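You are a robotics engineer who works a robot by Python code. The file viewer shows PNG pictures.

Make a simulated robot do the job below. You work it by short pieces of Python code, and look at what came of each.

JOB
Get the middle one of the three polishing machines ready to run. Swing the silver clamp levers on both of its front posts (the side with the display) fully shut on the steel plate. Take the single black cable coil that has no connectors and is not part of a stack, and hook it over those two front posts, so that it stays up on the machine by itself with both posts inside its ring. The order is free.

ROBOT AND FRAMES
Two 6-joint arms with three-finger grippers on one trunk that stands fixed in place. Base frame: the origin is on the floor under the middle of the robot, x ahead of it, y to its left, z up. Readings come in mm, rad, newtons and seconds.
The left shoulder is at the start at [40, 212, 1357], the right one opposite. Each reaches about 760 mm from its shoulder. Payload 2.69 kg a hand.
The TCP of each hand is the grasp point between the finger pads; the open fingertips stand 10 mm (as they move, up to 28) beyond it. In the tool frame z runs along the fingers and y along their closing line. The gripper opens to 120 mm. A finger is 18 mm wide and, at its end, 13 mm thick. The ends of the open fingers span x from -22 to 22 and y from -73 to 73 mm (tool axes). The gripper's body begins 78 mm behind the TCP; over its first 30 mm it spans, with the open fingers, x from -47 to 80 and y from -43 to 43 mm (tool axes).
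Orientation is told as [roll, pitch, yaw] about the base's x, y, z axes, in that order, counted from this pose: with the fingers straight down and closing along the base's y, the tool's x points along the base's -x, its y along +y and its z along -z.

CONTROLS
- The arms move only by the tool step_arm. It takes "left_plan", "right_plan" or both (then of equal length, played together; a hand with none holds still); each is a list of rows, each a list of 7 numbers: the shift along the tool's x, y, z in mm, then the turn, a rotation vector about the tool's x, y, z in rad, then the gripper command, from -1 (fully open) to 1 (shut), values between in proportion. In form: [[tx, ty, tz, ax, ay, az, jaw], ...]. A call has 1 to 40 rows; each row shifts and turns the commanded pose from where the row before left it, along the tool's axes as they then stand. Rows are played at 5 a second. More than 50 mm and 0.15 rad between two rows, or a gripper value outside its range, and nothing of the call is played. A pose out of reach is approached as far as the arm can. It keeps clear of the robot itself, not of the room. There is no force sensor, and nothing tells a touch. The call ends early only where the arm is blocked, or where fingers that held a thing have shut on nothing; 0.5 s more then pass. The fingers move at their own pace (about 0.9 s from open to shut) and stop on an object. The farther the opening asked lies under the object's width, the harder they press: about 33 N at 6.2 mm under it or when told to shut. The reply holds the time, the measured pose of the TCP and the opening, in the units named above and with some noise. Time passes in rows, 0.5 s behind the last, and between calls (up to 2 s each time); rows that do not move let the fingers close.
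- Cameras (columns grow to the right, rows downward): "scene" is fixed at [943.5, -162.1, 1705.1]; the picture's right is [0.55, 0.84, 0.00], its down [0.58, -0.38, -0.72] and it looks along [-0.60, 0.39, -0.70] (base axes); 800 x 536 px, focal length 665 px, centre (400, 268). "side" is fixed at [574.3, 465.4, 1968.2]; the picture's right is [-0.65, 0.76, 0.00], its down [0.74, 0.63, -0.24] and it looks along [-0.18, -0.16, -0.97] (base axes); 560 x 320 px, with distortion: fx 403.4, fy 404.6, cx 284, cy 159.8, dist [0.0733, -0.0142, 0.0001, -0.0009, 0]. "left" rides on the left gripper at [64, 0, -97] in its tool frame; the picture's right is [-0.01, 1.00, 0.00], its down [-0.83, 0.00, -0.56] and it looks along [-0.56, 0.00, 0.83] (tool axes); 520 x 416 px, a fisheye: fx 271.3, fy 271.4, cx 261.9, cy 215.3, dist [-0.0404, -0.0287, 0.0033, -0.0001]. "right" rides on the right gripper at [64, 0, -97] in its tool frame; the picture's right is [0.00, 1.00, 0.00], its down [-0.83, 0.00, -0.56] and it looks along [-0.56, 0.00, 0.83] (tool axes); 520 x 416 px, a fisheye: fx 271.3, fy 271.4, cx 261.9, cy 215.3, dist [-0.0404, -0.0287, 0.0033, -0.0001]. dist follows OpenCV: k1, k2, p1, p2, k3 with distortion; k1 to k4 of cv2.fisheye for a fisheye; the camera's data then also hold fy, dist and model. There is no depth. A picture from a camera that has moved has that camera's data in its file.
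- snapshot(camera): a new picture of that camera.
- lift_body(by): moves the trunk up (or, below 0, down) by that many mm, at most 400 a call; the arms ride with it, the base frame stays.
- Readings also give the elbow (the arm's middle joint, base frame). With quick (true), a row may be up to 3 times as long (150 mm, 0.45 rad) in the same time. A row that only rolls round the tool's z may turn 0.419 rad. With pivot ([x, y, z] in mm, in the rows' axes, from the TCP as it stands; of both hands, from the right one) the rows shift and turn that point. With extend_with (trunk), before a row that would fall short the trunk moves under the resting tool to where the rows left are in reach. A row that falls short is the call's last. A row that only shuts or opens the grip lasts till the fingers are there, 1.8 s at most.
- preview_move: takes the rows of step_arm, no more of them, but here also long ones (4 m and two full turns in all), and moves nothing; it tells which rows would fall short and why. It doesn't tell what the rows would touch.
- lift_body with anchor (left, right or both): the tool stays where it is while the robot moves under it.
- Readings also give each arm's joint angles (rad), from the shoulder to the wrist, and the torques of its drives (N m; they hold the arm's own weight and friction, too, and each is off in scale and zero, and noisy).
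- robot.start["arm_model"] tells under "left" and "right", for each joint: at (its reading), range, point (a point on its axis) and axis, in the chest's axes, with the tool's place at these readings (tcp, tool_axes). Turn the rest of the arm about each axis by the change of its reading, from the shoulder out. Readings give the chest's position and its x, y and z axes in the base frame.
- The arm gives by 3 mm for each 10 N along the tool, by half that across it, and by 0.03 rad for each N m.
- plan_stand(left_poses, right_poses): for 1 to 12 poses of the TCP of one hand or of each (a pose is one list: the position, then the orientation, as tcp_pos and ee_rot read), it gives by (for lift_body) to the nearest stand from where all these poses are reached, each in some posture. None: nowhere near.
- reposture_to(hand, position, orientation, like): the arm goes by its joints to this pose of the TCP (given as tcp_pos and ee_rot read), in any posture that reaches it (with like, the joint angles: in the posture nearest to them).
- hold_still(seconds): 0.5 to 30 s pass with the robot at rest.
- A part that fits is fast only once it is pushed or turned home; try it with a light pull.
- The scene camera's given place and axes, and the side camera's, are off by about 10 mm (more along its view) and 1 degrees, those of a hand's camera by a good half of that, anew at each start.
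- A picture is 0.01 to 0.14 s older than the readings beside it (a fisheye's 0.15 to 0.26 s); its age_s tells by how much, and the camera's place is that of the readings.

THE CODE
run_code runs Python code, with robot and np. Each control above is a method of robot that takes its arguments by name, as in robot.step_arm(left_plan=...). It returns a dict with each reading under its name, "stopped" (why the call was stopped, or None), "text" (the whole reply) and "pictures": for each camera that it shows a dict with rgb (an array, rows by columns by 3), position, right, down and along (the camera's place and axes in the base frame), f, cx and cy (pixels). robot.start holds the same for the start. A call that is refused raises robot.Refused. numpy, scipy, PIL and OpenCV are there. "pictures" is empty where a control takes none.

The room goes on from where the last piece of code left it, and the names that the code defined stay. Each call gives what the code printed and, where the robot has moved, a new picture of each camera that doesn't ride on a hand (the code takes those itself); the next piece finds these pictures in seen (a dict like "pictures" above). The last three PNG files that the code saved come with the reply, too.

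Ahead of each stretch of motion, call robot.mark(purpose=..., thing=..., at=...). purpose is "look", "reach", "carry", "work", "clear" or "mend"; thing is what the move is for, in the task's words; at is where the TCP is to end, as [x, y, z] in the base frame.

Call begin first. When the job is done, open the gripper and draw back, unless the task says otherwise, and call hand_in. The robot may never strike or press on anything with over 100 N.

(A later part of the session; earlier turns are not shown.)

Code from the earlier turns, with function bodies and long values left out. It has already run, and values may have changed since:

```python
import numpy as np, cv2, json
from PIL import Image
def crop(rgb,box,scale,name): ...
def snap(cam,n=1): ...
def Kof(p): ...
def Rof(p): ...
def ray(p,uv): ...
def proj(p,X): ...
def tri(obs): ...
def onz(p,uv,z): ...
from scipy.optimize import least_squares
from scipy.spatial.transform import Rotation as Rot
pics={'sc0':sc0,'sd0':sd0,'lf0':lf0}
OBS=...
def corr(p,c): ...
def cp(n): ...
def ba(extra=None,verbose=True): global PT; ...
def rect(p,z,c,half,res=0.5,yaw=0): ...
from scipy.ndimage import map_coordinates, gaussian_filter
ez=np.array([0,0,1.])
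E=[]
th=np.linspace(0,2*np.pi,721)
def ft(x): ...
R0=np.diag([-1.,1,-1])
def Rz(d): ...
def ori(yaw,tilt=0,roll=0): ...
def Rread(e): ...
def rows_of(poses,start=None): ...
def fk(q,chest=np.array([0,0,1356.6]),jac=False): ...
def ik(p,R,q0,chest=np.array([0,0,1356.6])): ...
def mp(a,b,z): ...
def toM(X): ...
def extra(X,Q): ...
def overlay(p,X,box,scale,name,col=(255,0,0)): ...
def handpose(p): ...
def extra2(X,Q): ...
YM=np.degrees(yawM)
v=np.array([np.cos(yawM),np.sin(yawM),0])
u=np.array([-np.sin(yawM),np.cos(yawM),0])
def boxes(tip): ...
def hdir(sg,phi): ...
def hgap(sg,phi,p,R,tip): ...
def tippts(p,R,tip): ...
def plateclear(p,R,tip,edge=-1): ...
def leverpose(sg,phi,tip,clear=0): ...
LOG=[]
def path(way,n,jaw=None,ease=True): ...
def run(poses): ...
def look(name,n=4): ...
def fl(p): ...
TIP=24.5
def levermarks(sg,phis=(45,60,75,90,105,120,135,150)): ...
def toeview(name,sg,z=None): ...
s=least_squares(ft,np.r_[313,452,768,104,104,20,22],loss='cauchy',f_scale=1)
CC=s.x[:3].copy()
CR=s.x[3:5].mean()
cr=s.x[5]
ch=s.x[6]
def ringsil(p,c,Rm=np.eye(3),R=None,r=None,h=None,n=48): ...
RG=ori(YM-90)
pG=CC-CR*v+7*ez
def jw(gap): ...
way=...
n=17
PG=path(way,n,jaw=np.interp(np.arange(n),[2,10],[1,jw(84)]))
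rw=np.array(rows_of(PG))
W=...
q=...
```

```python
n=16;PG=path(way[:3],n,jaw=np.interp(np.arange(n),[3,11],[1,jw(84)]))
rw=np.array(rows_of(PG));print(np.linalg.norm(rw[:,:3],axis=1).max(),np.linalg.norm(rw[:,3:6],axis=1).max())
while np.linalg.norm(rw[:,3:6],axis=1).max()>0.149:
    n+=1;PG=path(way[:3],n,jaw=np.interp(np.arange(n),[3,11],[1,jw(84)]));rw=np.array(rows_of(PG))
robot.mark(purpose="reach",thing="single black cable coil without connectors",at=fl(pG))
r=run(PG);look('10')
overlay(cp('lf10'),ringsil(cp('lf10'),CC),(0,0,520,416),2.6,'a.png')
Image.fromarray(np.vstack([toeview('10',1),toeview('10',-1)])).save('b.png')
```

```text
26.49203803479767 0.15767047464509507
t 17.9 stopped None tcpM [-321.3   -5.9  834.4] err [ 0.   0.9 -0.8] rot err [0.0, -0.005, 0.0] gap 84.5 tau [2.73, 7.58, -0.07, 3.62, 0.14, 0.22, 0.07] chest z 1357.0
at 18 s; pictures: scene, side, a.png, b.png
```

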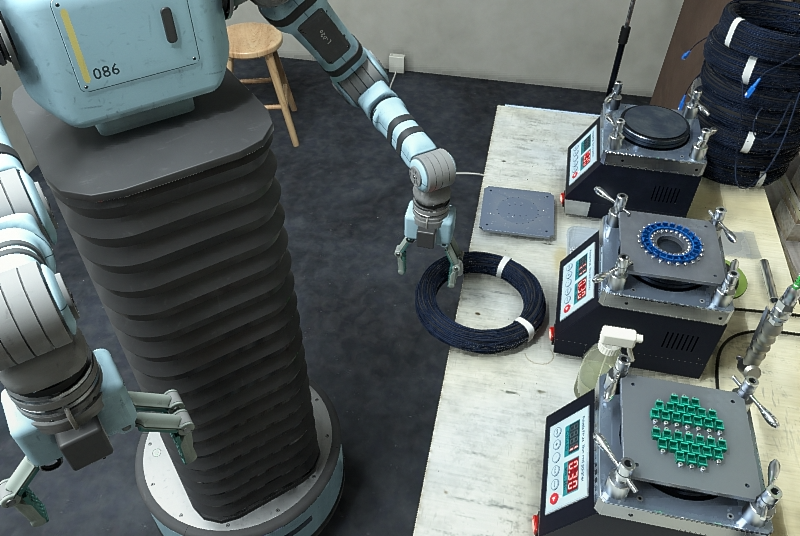

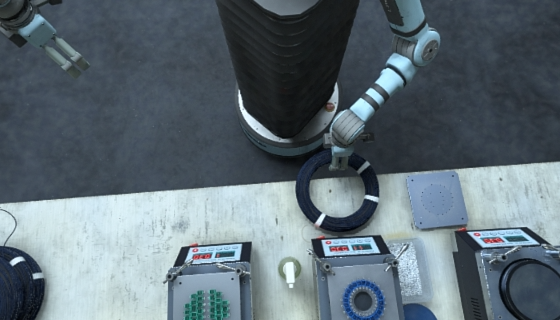

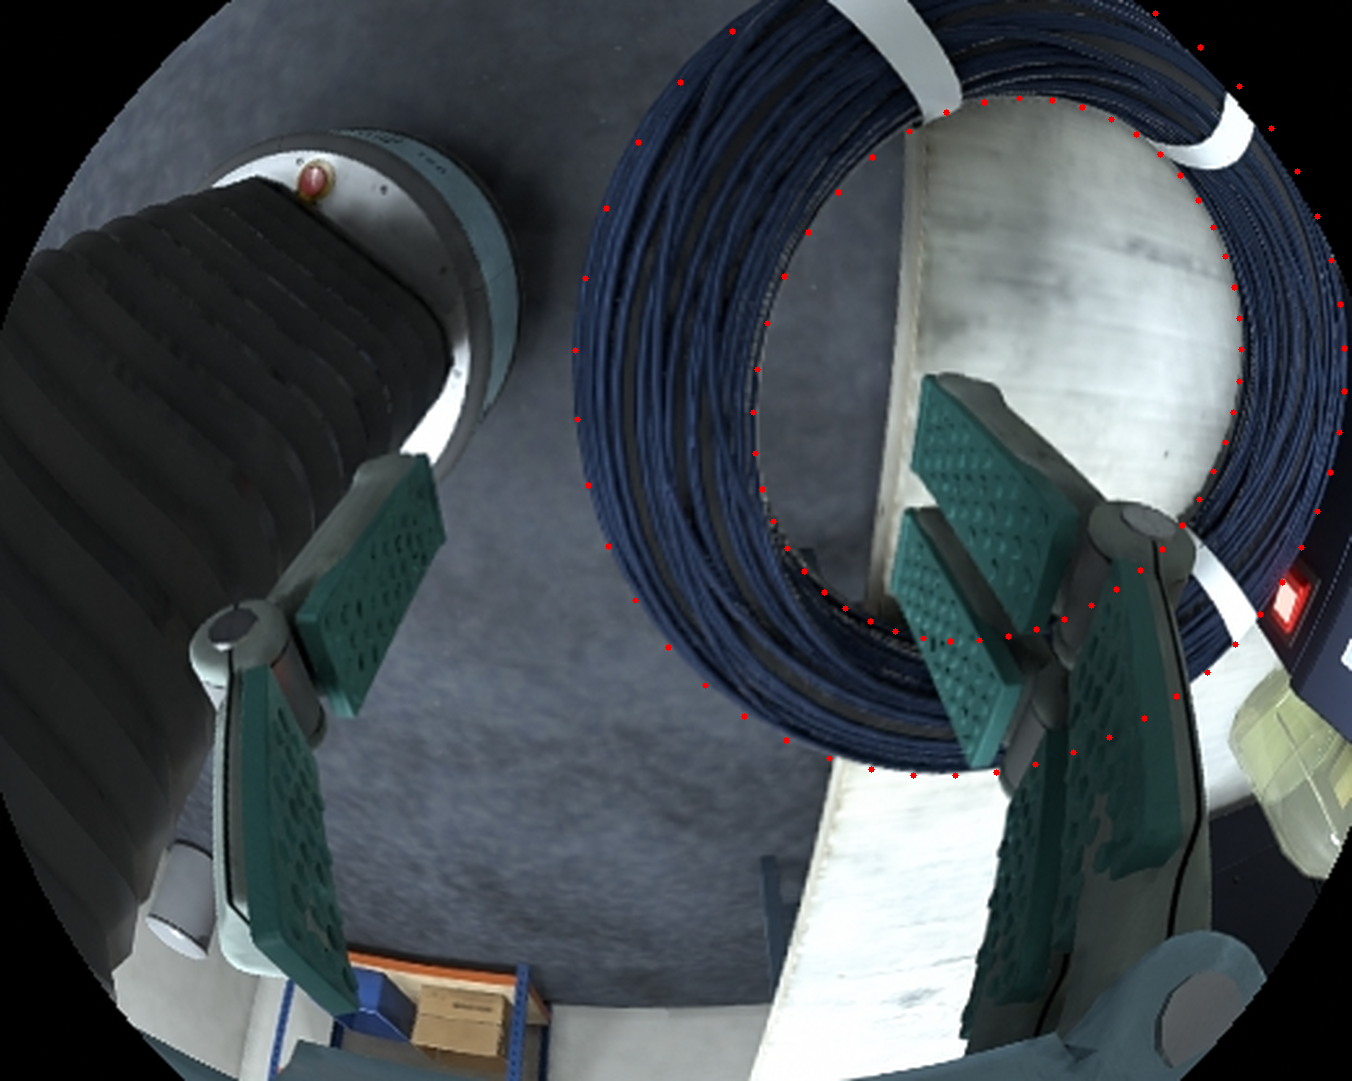

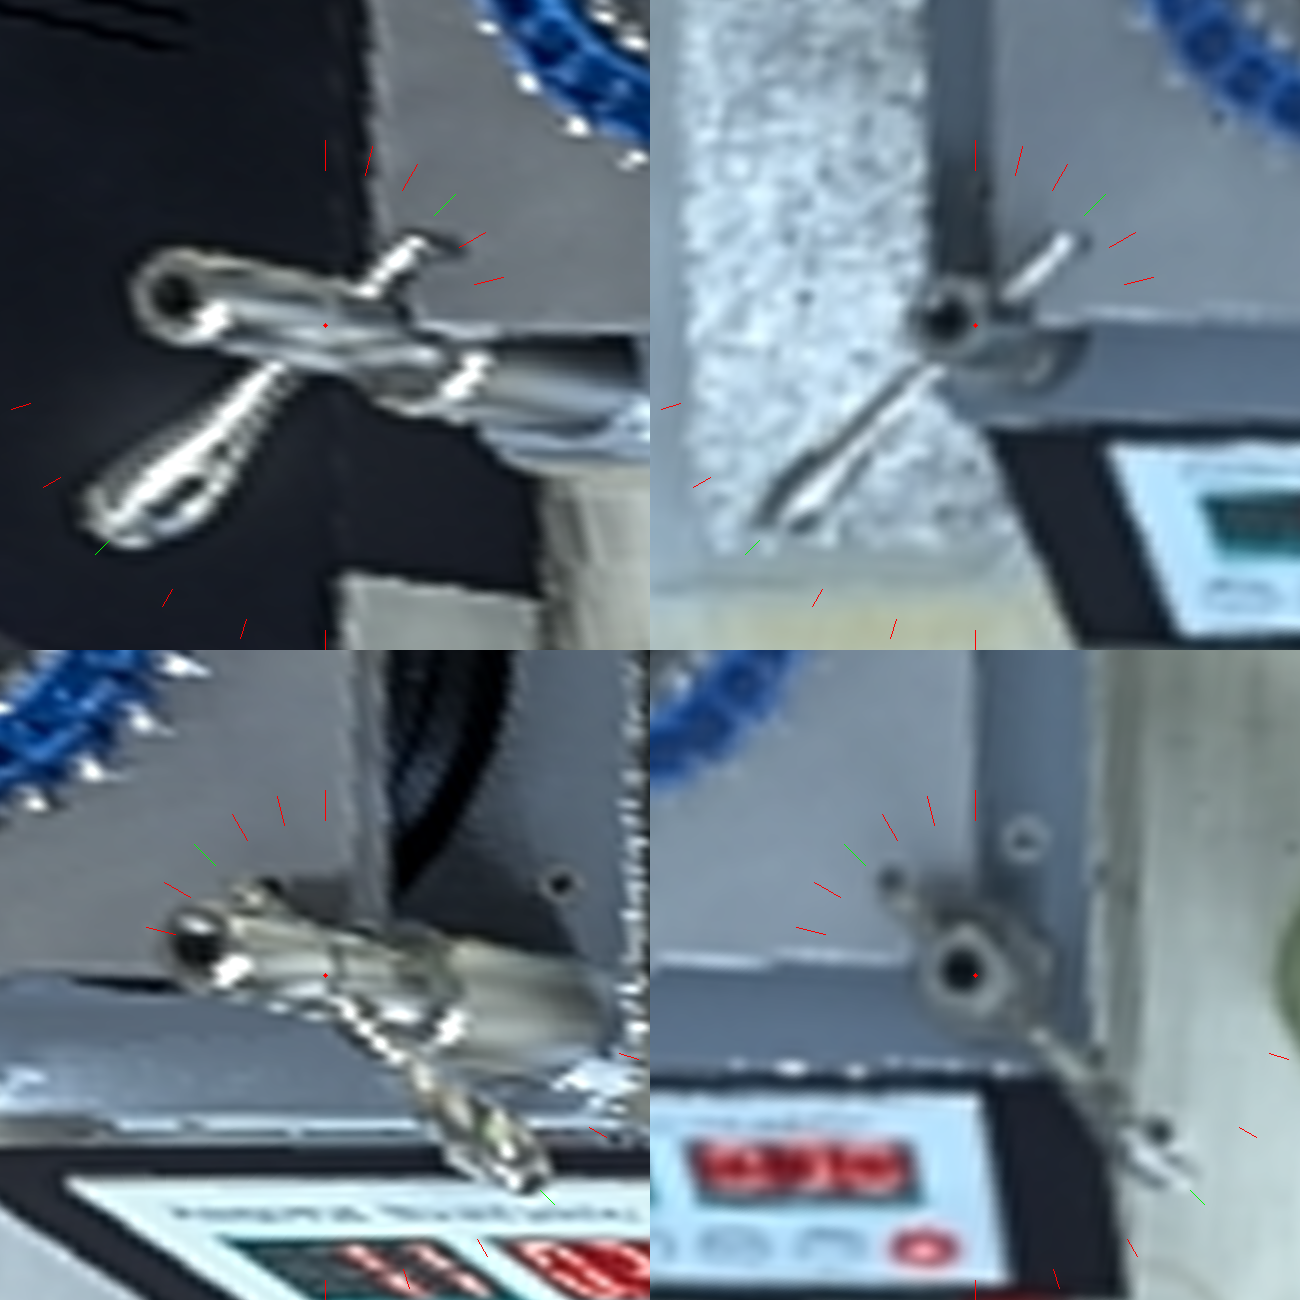

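```python
pG=CC-(CR-1)*v+5*ez
r=run(path([(pG,RG)],4)+[(pG,RG,1.0)]);look('11')
overlay(cp('lf11'),ringsil(cp('lf11'),CC),(0,0,520,416),2.6,'a.png')
overlay(cp('sc11'),ringsil(cp('sc11'),CC),(385,220,570,365),7,'b.png');
```

```text
t 19.7 stopped None tcpM [-320.4   -7.1  772.3] err [-0.  -0.3 -0.9] rot err [0.002, -0.003, -0.002] gap 40.5 tau [3.09, 4.84, 0.56, 3.91, 0.39, -0.18, 0.05] chest z 1357.0
at 20 s; pictures: scene, side, a.png, b.png
```

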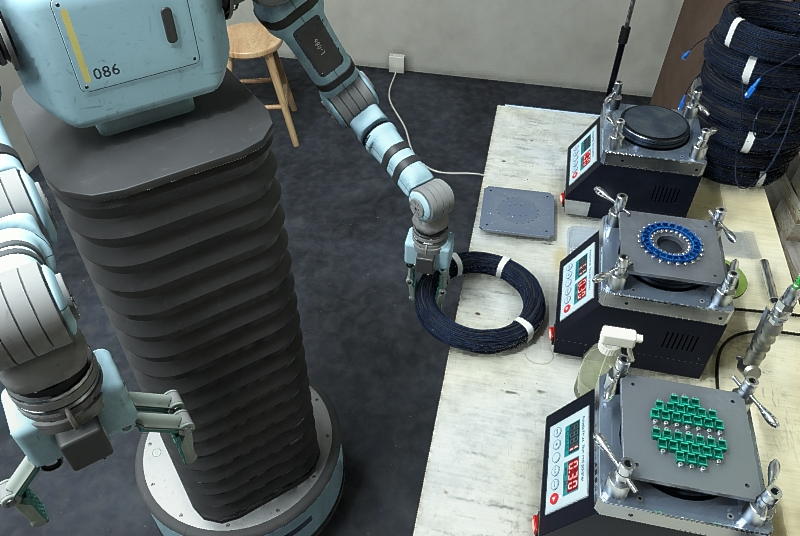

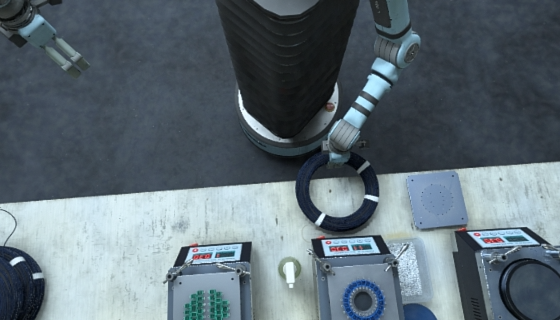

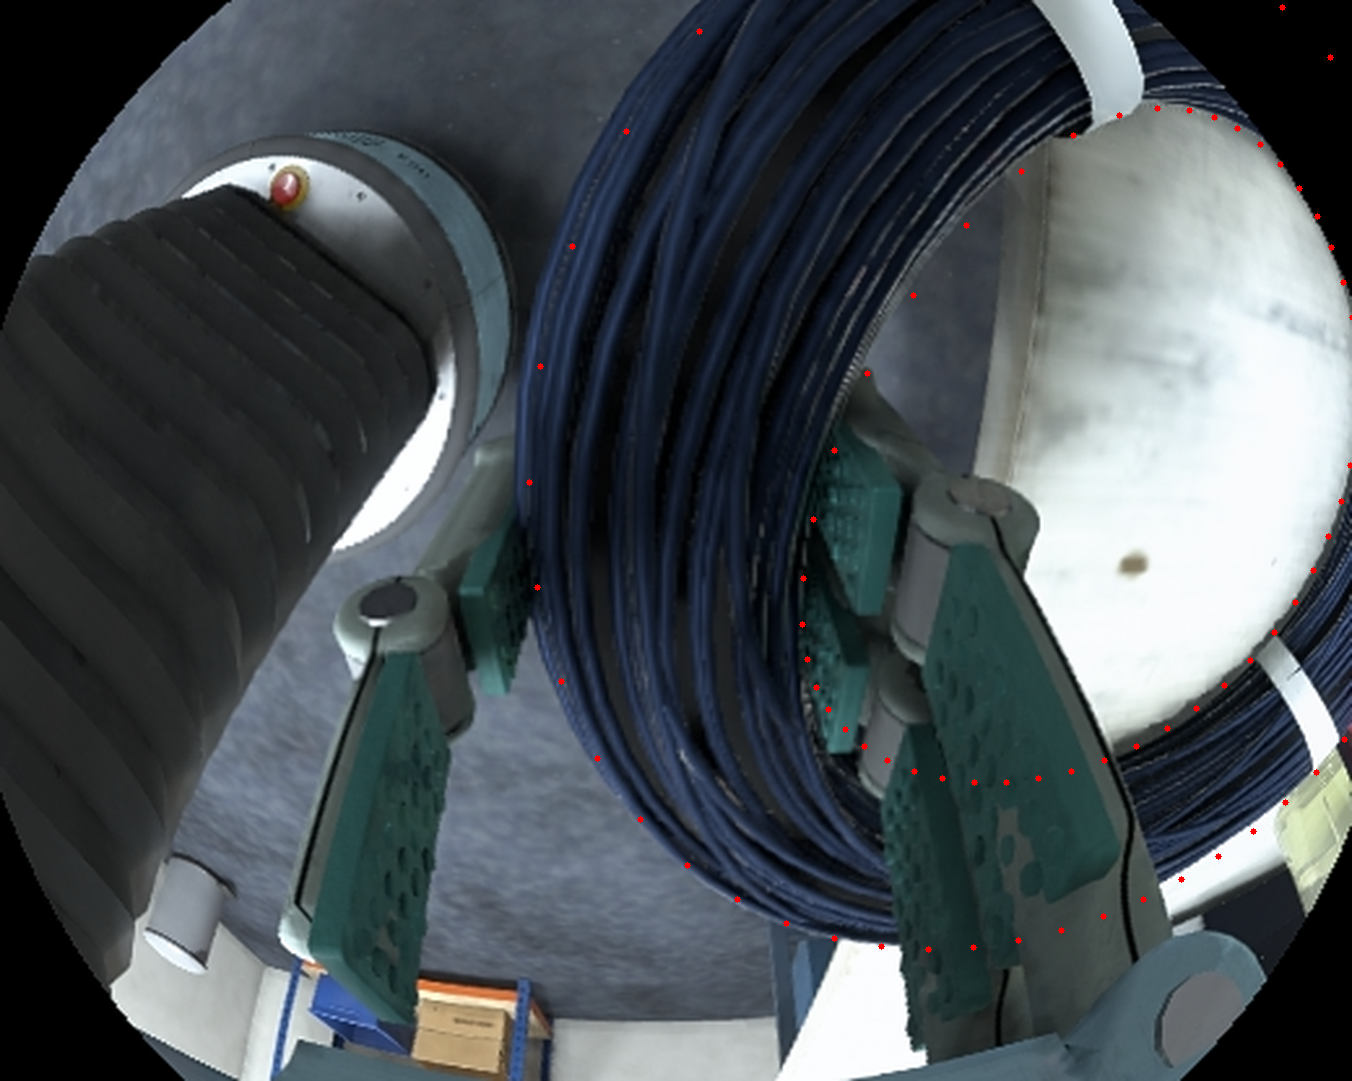

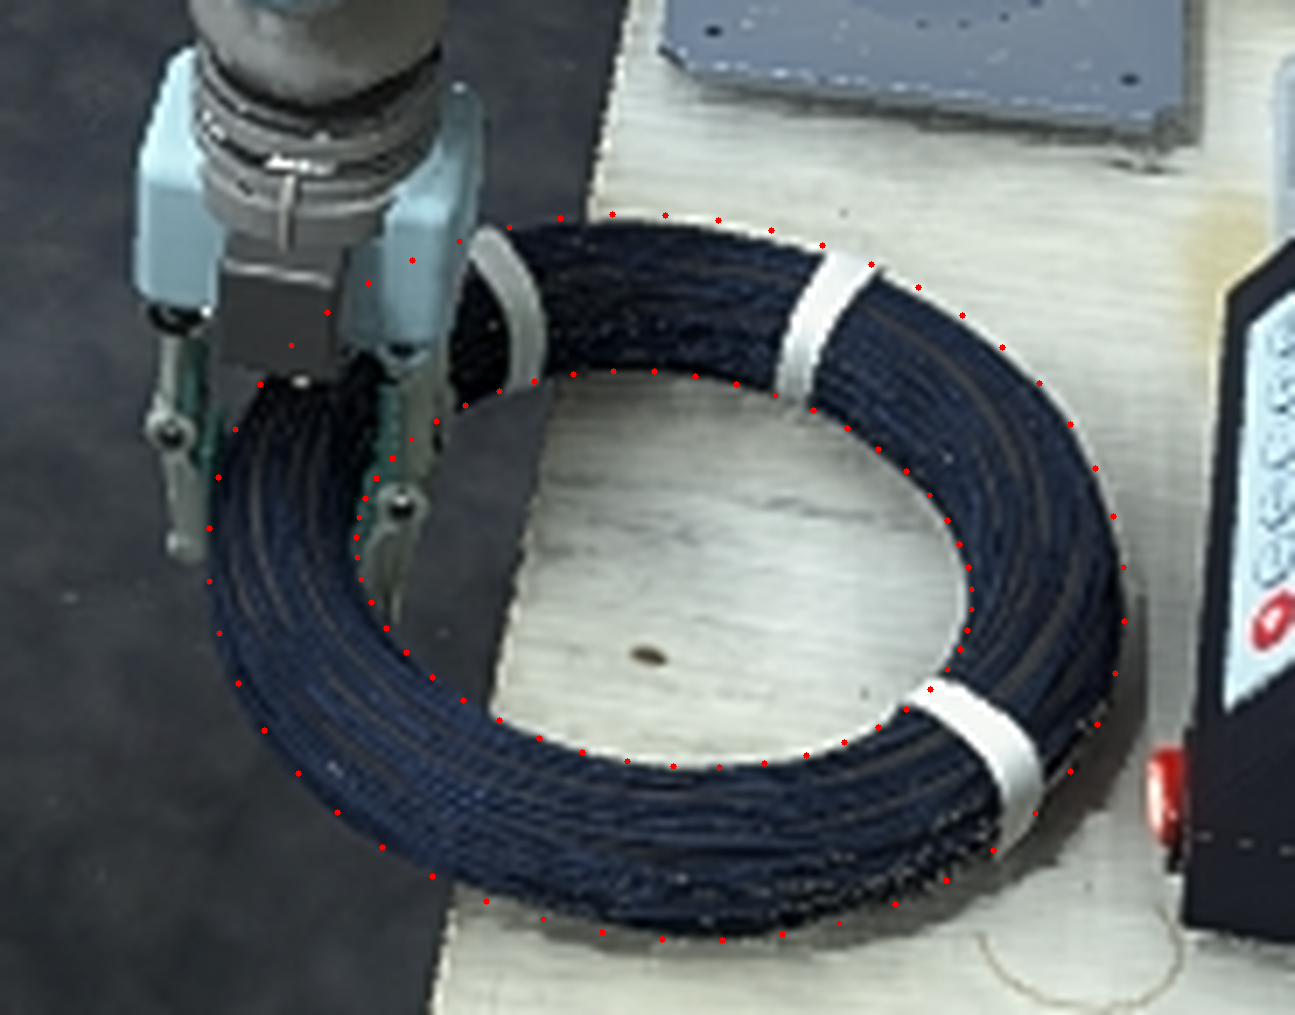

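```python
gp,gR=np.array(LOG[-1]['left_tcp_pos']),Rread(LOG[-1]['left_ee_rot'])
cT=gR.T@(CC-gp)
def heldring(r):
    p,R=np.array(r['left_tcp_pos']),Rread(r['left_ee_rot']);return p+R@cT,R@gR.T
robot.mark(purpose="carry",thing="single black cable coil: hook it over the two front posts of the middle polishing machine",at=fl(mp(-104,0,1003)))
r=run(path([(pG+15*ez-1*v,RG),(pG+75*ez-5*v,RG)],5));look('12')
overlay(cp('lf12'),ringsil(cp('lf12'),*heldring(r)),(0,0,520,416),2.2,'a.png')
overlay(cp('sc12'),ringsil(cp('sc12'),*heldring(r)),(385,190,585,365),6,'b.png');
```

```text
t 21.2 stopped None tcpM [-327.4   -7.6  848.3] err [-2.1 -0.8  0.1] rot err [0.031, -0.005, 0.003] gap 40.5 tau [5.38, 9.21, 0.53, 4.8, -0.55, 0.46, 0.09] chest z 1357.5
at 21 s; pictures: scene, side, a.png, b.png
```

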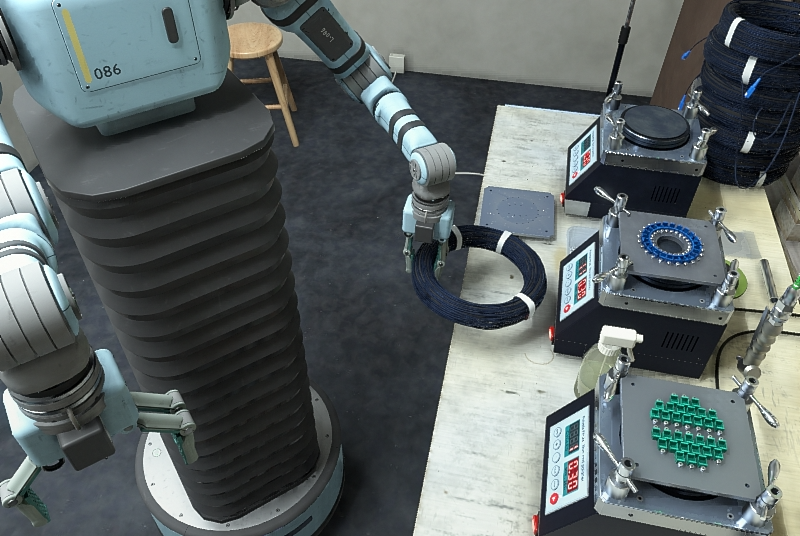

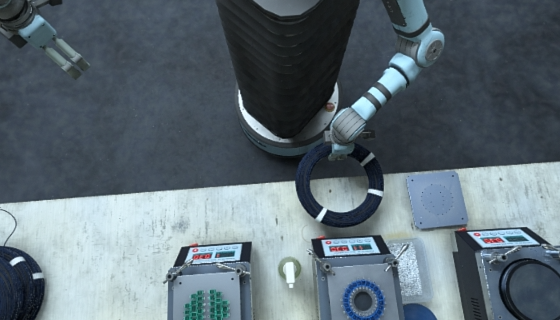

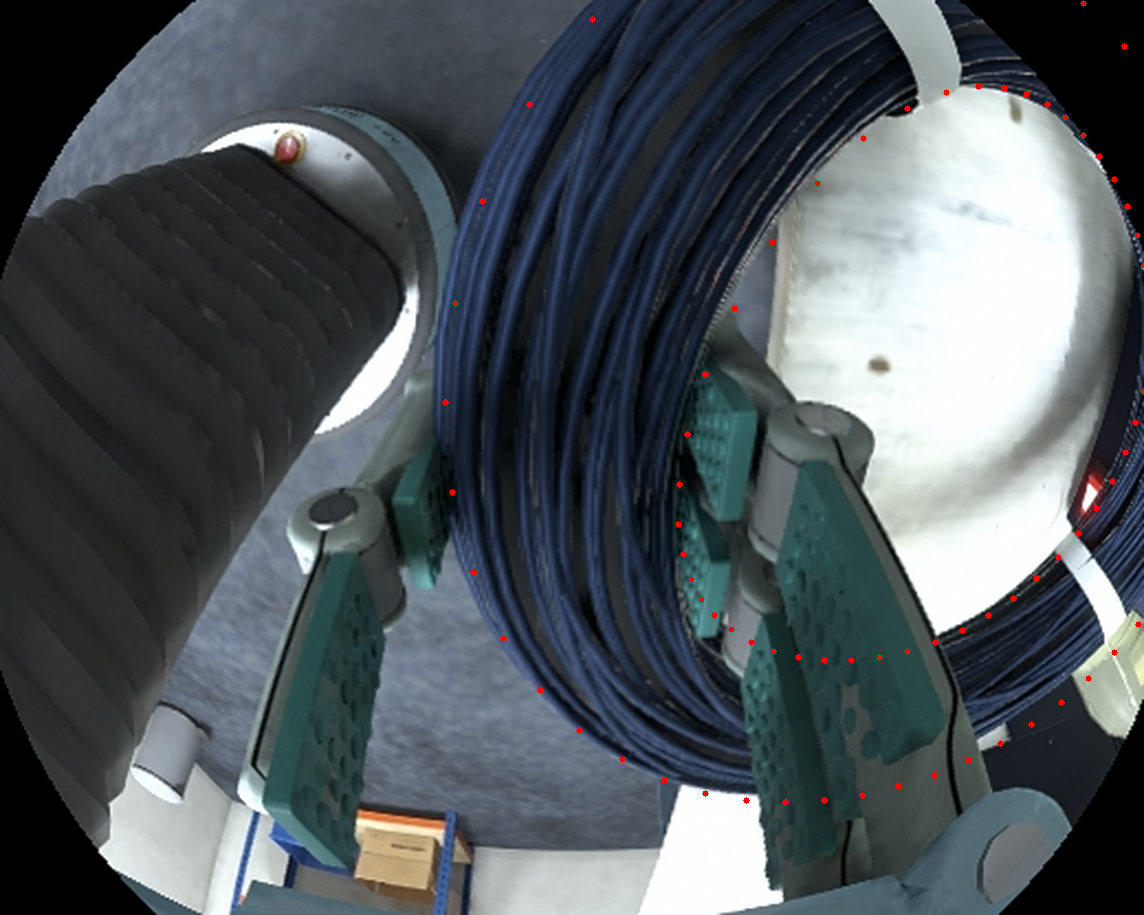

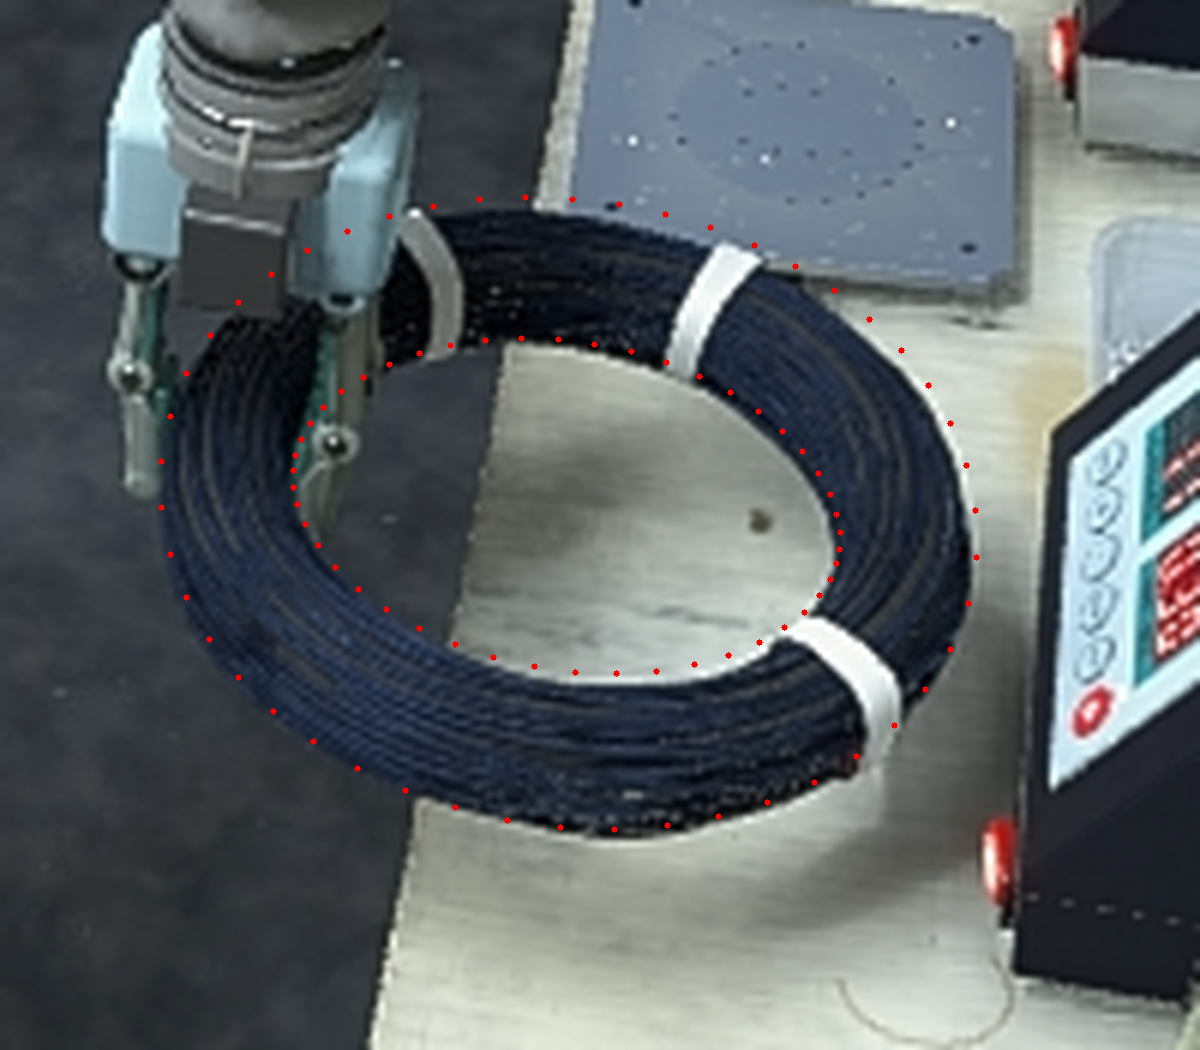

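```python
def RH(pitch,roll=0): return Rot.from_rotvec(-u*np.radians(pitch)+v*np.radians(roll)).as_matrix()@RG
way=[(mp(-312,-7,920),RH(1.5)),(mp(-277,-6,1000),RH(3.2)),(mp(-222,-4,1043),RH(3.5)),(mp(-103,0,1036),RH(3.5))]
PC=path(way,18)
t=robot.preview_move(left_plan=rows_of(PC))['text'];print(t)
if 'every row' in t:
    r=run(PC);look('13')
    c,Rm=heldring(r);print(toM(c))
    overlay(cp('lf13'),ringsil(cp('lf13'),c,Rm),(0,0,520,416),2.2,'a.png')
    overlay(cp('sc13'),ringsil(cp('sc13'),c,Rm),(515,125,745,310),6,'b.png')
    overlay(cp('sd13'),ringsil(cp('sd13'),c,Rm),(290,190,440,320),8,'c.png')
```

```text
every row is in reach
t 25.7 stopped None tcpM [-104.     1.1 1034.9] err [-1.   1.1 -1.1] rot err [0.009, -0.002, 0.0] gap 40.5 tau [13.15, 12.98, 0.49, 5.67, -0.36, 0.94, 0.0] chest z 1357.5
[   0.     1.2 1036.4]
at 26 s; pictures: scene, side, a.png, b.png, c.png
```

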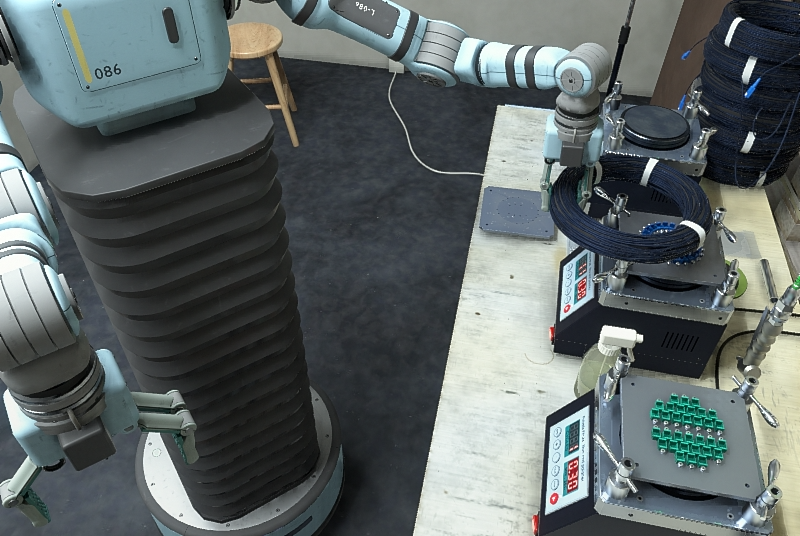

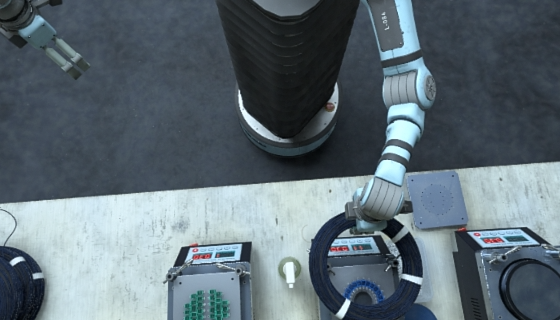

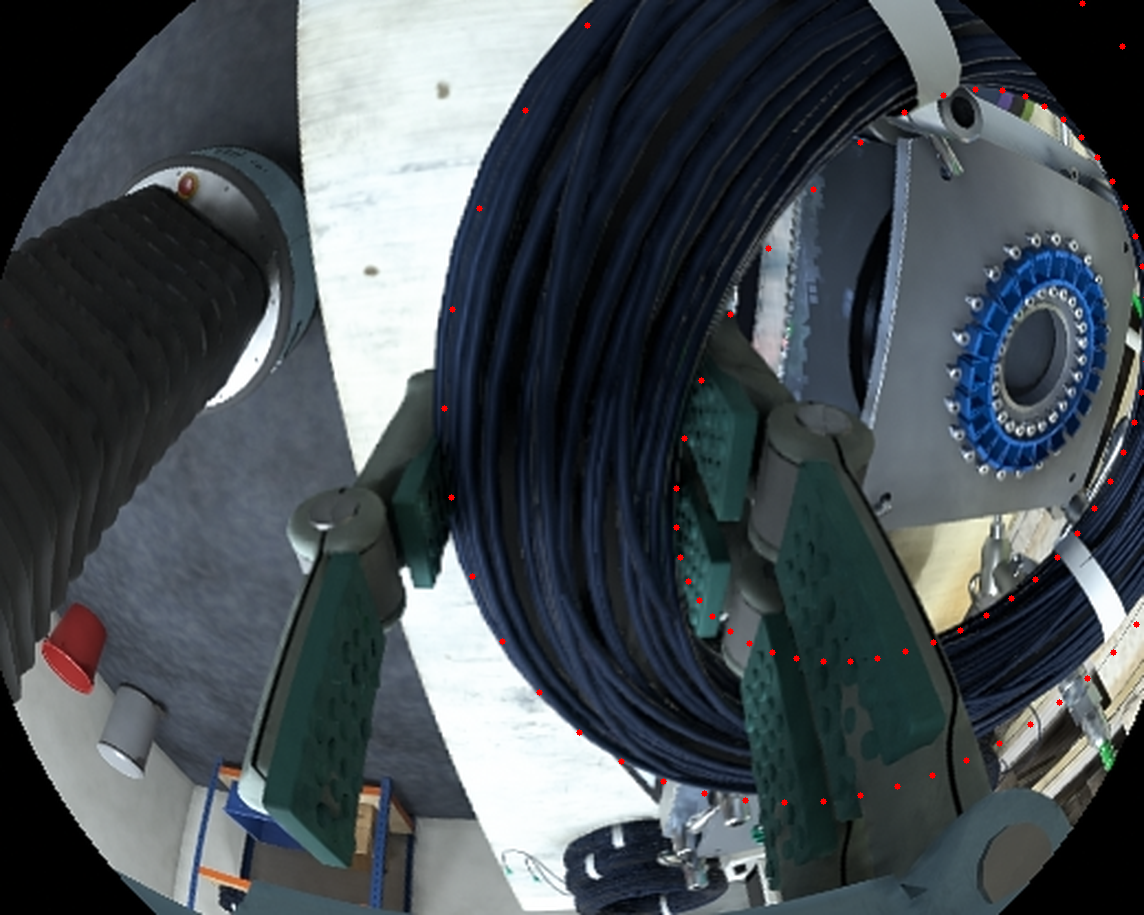

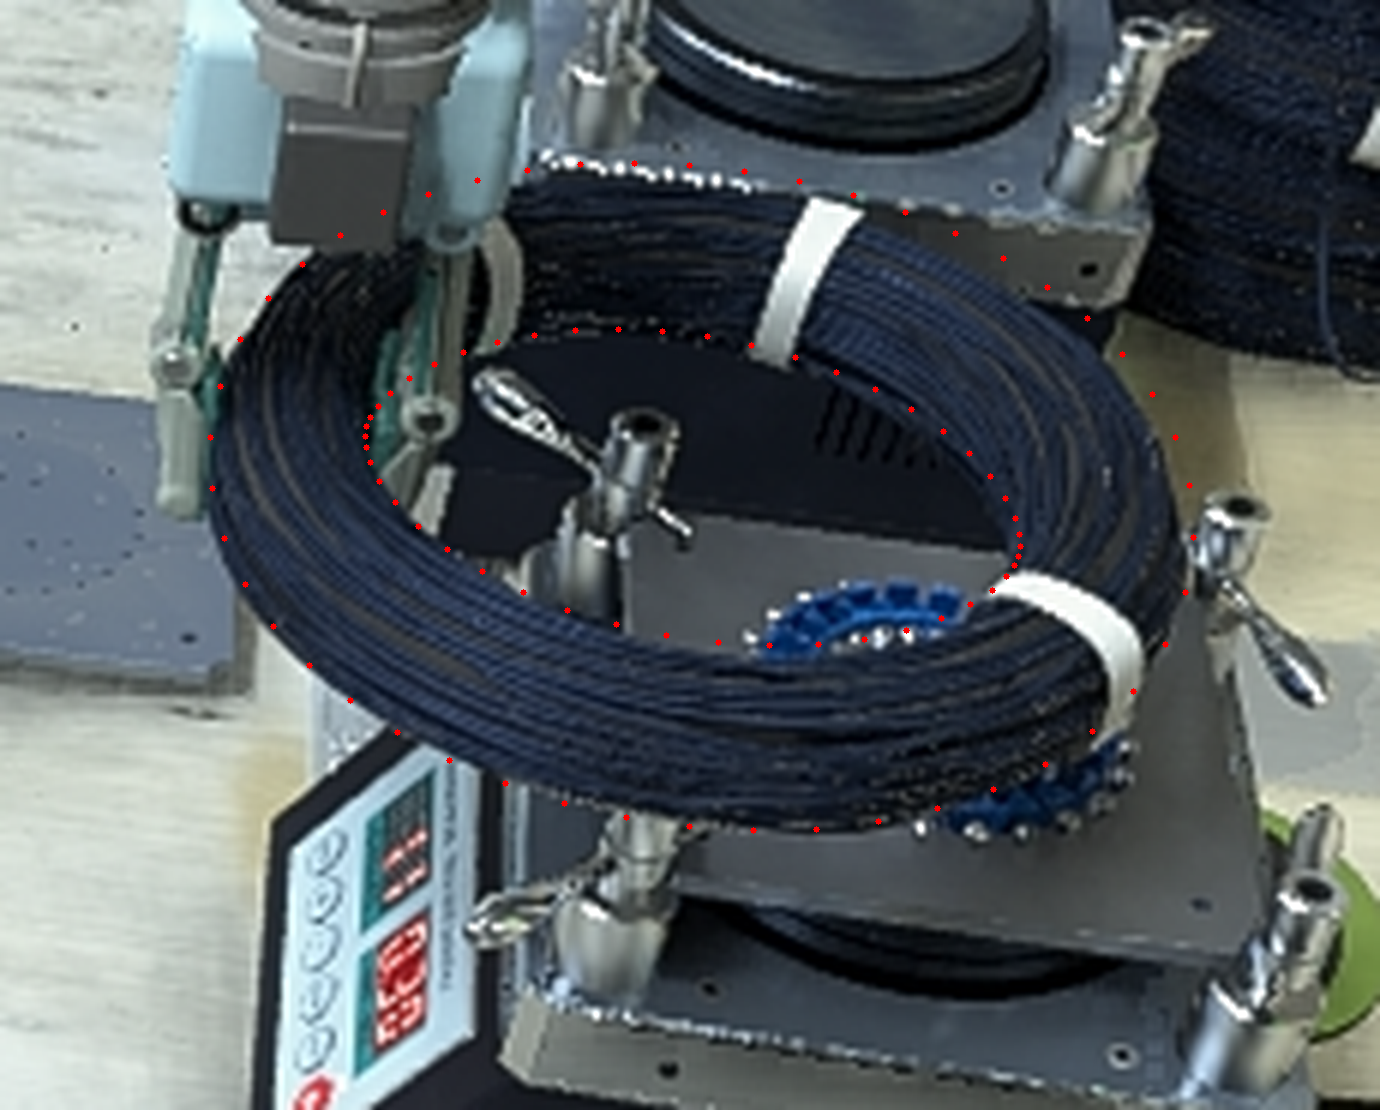

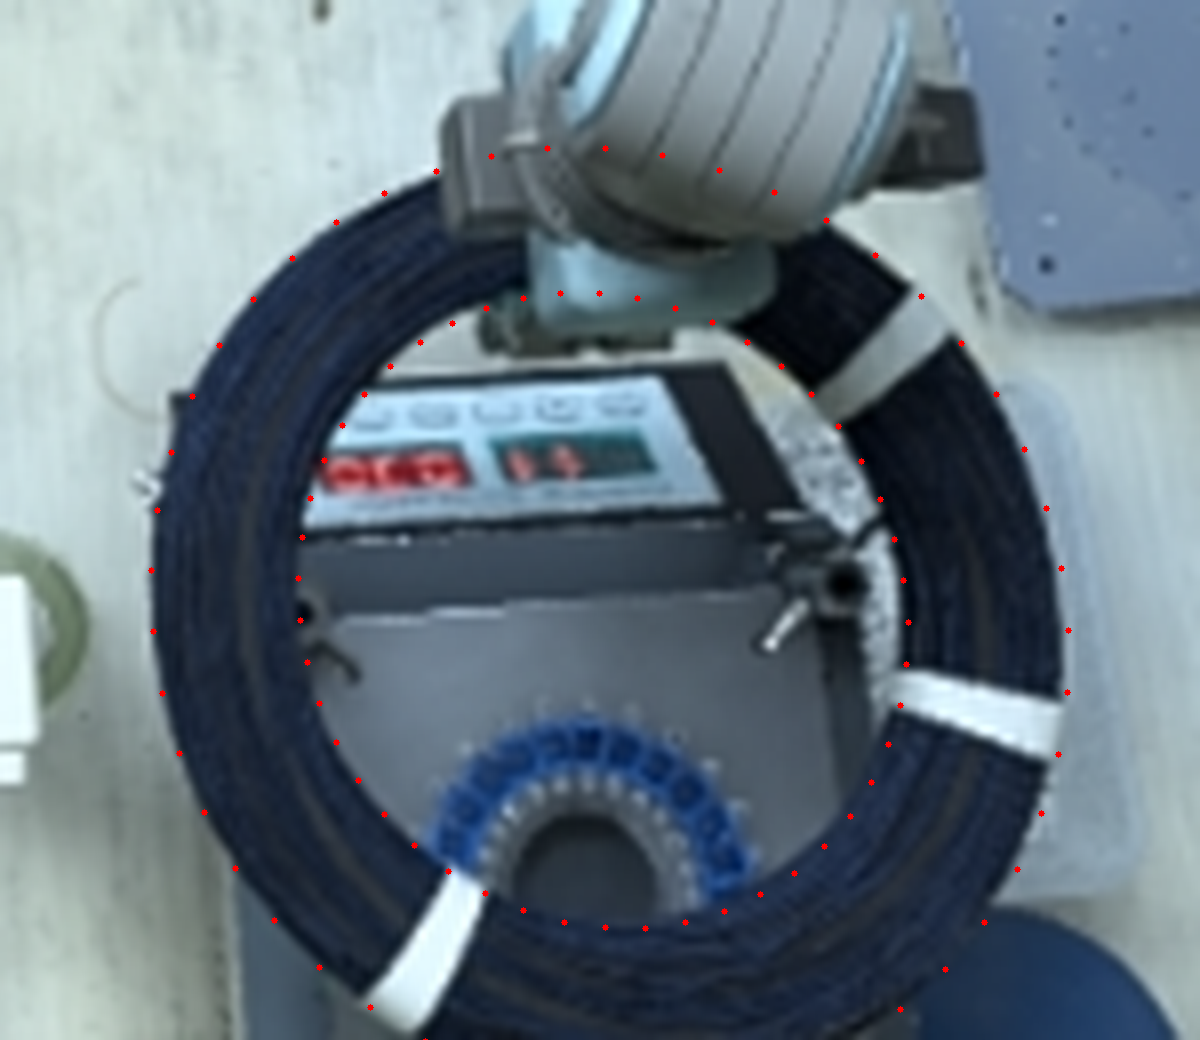

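```python
def cloc(n):
    p=cp(n);c=n[:2];d=np.mean([np.array(OBS[k][c+'0'])-proj(p,PT[k])[0] for k in('A','B','hA','hB')],0);p['cx']+=d[0];p['cy']+=d[1];return p
def fitring(name,c,Rm,w=3.5,show=None):
    Ed=[]
    for cam in('sc','sd'):
        p=cloc(cam+name);g=gaussian_filter(np.sqrt(p['rgb'][...,:2].mean(2)),0.5)
        for X in ringsil(p,c,Rm,n=96):
            L=Rm.T@(X-c);d=np.array([L[0],L[1],0]);d/=np.linalg.norm(d);uv=proj(p,X)[0];tg=proj(p,X+Rm@np.cross(ez,d))[0]-uv
            nn=np.array([tg[1],-tg[0]]);nn/=np.linalg.norm(nn)
            if nn@(uv-proj(p,c+Rm@(d*CR))[0])<0: nn=-nn
            t=np.arange(-w-2,w+2.01,.1);Pp=uv+t[:,None]*nn
            if Pp[:,1].max()>g.shape[0]-2: continue
            val=map_coordinates(g,[Pp[:,1]-.5,Pp[:,0]-.5],order=3)**2;gr=np.gradient(val);i=20+gr[20:-20].argmax()
            if val[:i-14].max()<60 and val[i+15]-val[i-15]>45: Ed.append((cam,Pp[i],ray(p,Pp[i])))
    def model(x): return c+x[0]*v+x[1]*u+x[2]*ez,Rot.from_rotvec(-u*x[3]/100+v*x[4]/100).as_matrix()@Rm
    def f(x):
        cc,RR=model(x);C=np.stack([CR*np.cos(th),CR*np.sin(th),0*th],1);s=np.array([1,1,x[5]/x[6]]);out=[]
        for _,_,(o,d) in Ed:
            o2=RR.T@(o-cc);d2=RR.T@d*s;d2/=np.linalg.norm(d2);out.append(np.linalg.norm(np.cross((C-o2)*s,d2),axis=1).min()-x[5])
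        return np.array(out)
    s=least_squares(f,np.array([0,0,0,0,0,cr,ch]),loss='cauchy',f_scale=1,diff_step=None);cc,RR=model(s.x);nz=RR[:,2]
    print(name,len(Ed),'centre',toM(cc),'pitch(back up)',round(np.degrees(-nz@v),1),'roll(left up)',round(np.degrees(-nz@u),1),'section',s.x[5:],'res',np.median(abs(s.fun)).round(2))
    return cc,RR
c13,R13=fitring('13',c,Rm);c13,R13=fitring('13',c13,R13,2)
print(toM(PT['A']),toM(PT['B']))
fitring('0',CC,np.eye(3),2);
crop(pics['lf13']['rgb'],(350,10,520,290),5,'a.png')
```

```text
13 181 centre [  -0.6    1.  1033.1] pitch(back up) 1.5 roll(left up) -1.1 section [20.6 25.7] res 0.5
13 181 centre [  -0.6    0.9 1033.2] pitch(back up) 1.3 roll(left up) -0.8 section [20.7 24.8] res 0.51
[ -0.1 -78.7 993.8] [  0.1  78.7 993.5]
0 198 centre [-215.9   -6.   766.8] pitch(back up) -0.1 roll(left up) -0.8 section [20.8 23.3] res 0.41
at 26 s; pictures: a.png
```

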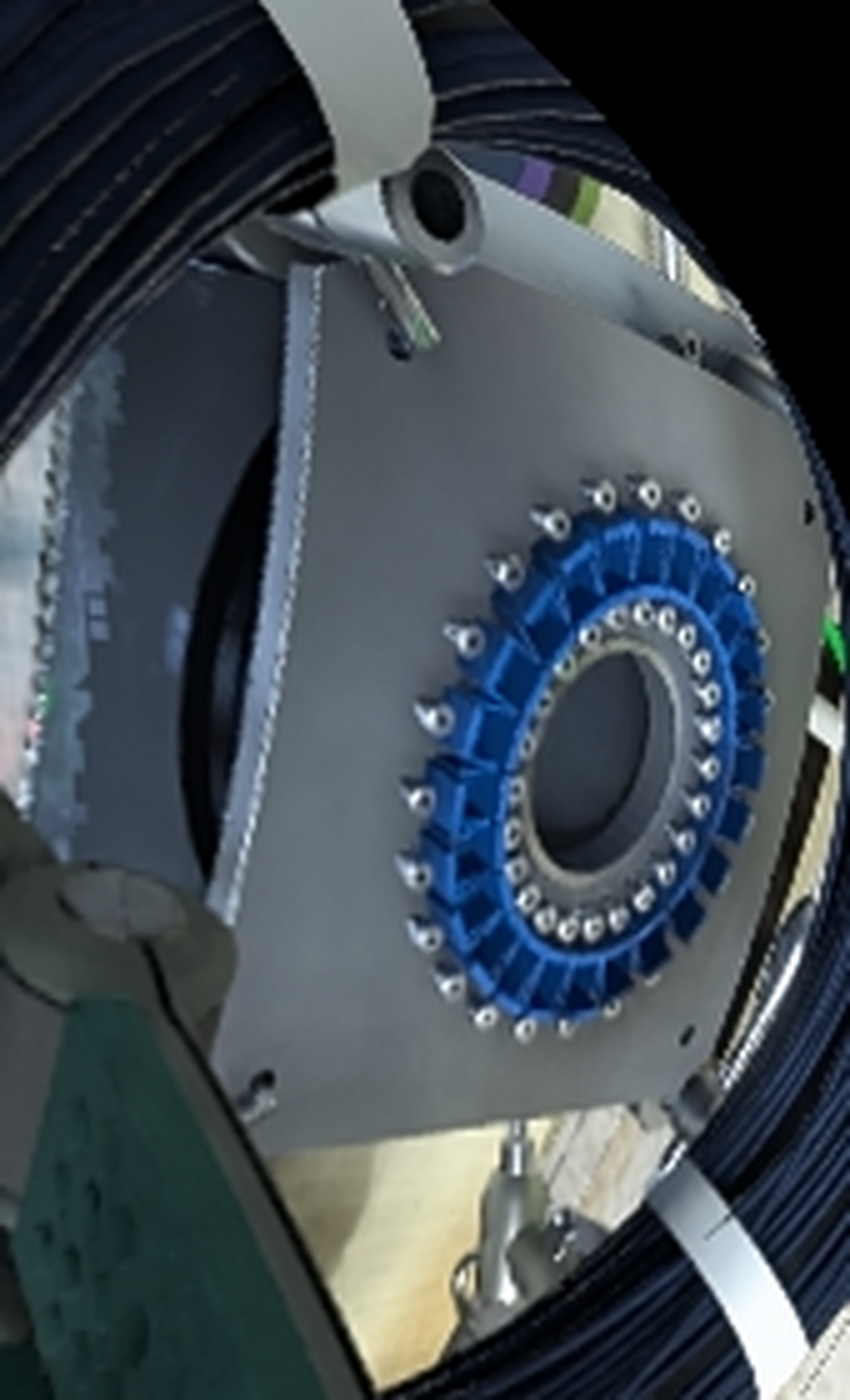

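```python
pS=mp(-101,-0.6,1002)
r=run(path([(pS+20*ez,RH(2.3)),(pS,RH(2.0))],6));look('14')
c,Rm=heldring(r);print(toM(c))
c14,R14=fitring('14',c-2*ez,Rm);c14,R14=fitring('14',c14,R14,2)
crop(pics['lf14']['rgb'],(200,0,520,416),3,'a.png')
crop(pics['sc14']['rgb'],(515,135,745,320),6,'b.png')
crop(pics['sd14']['rgb'],(290,190,440,320),8,'c.png')
```

```text
t 27.4 stopped None tcpM [-102.7   -0.  1006.2] err [-1.7  0.6  4.2] rot err [-0.046, 0.002, 0.001] gap 40.5 tau [7.8, 9.07, -0.19, 2.49, 0.25, 0.34, 0.01] chest z 1356.3
[   1.2    0.1 1010.7]
14 173 centre [   2.5   -0.8 1007.4] pitch(back up) 3.0 roll(left up) 0.2 section [20.5 28.1] res 0.46
14 162 centre [   2.5   -0.9 1008.3] pitch(back up) 3.0 roll(left up) 0.1 section [20.5 26.3] res 0.47
at 27 s; pictures: scene, side, a.png, b.png, c.png
```

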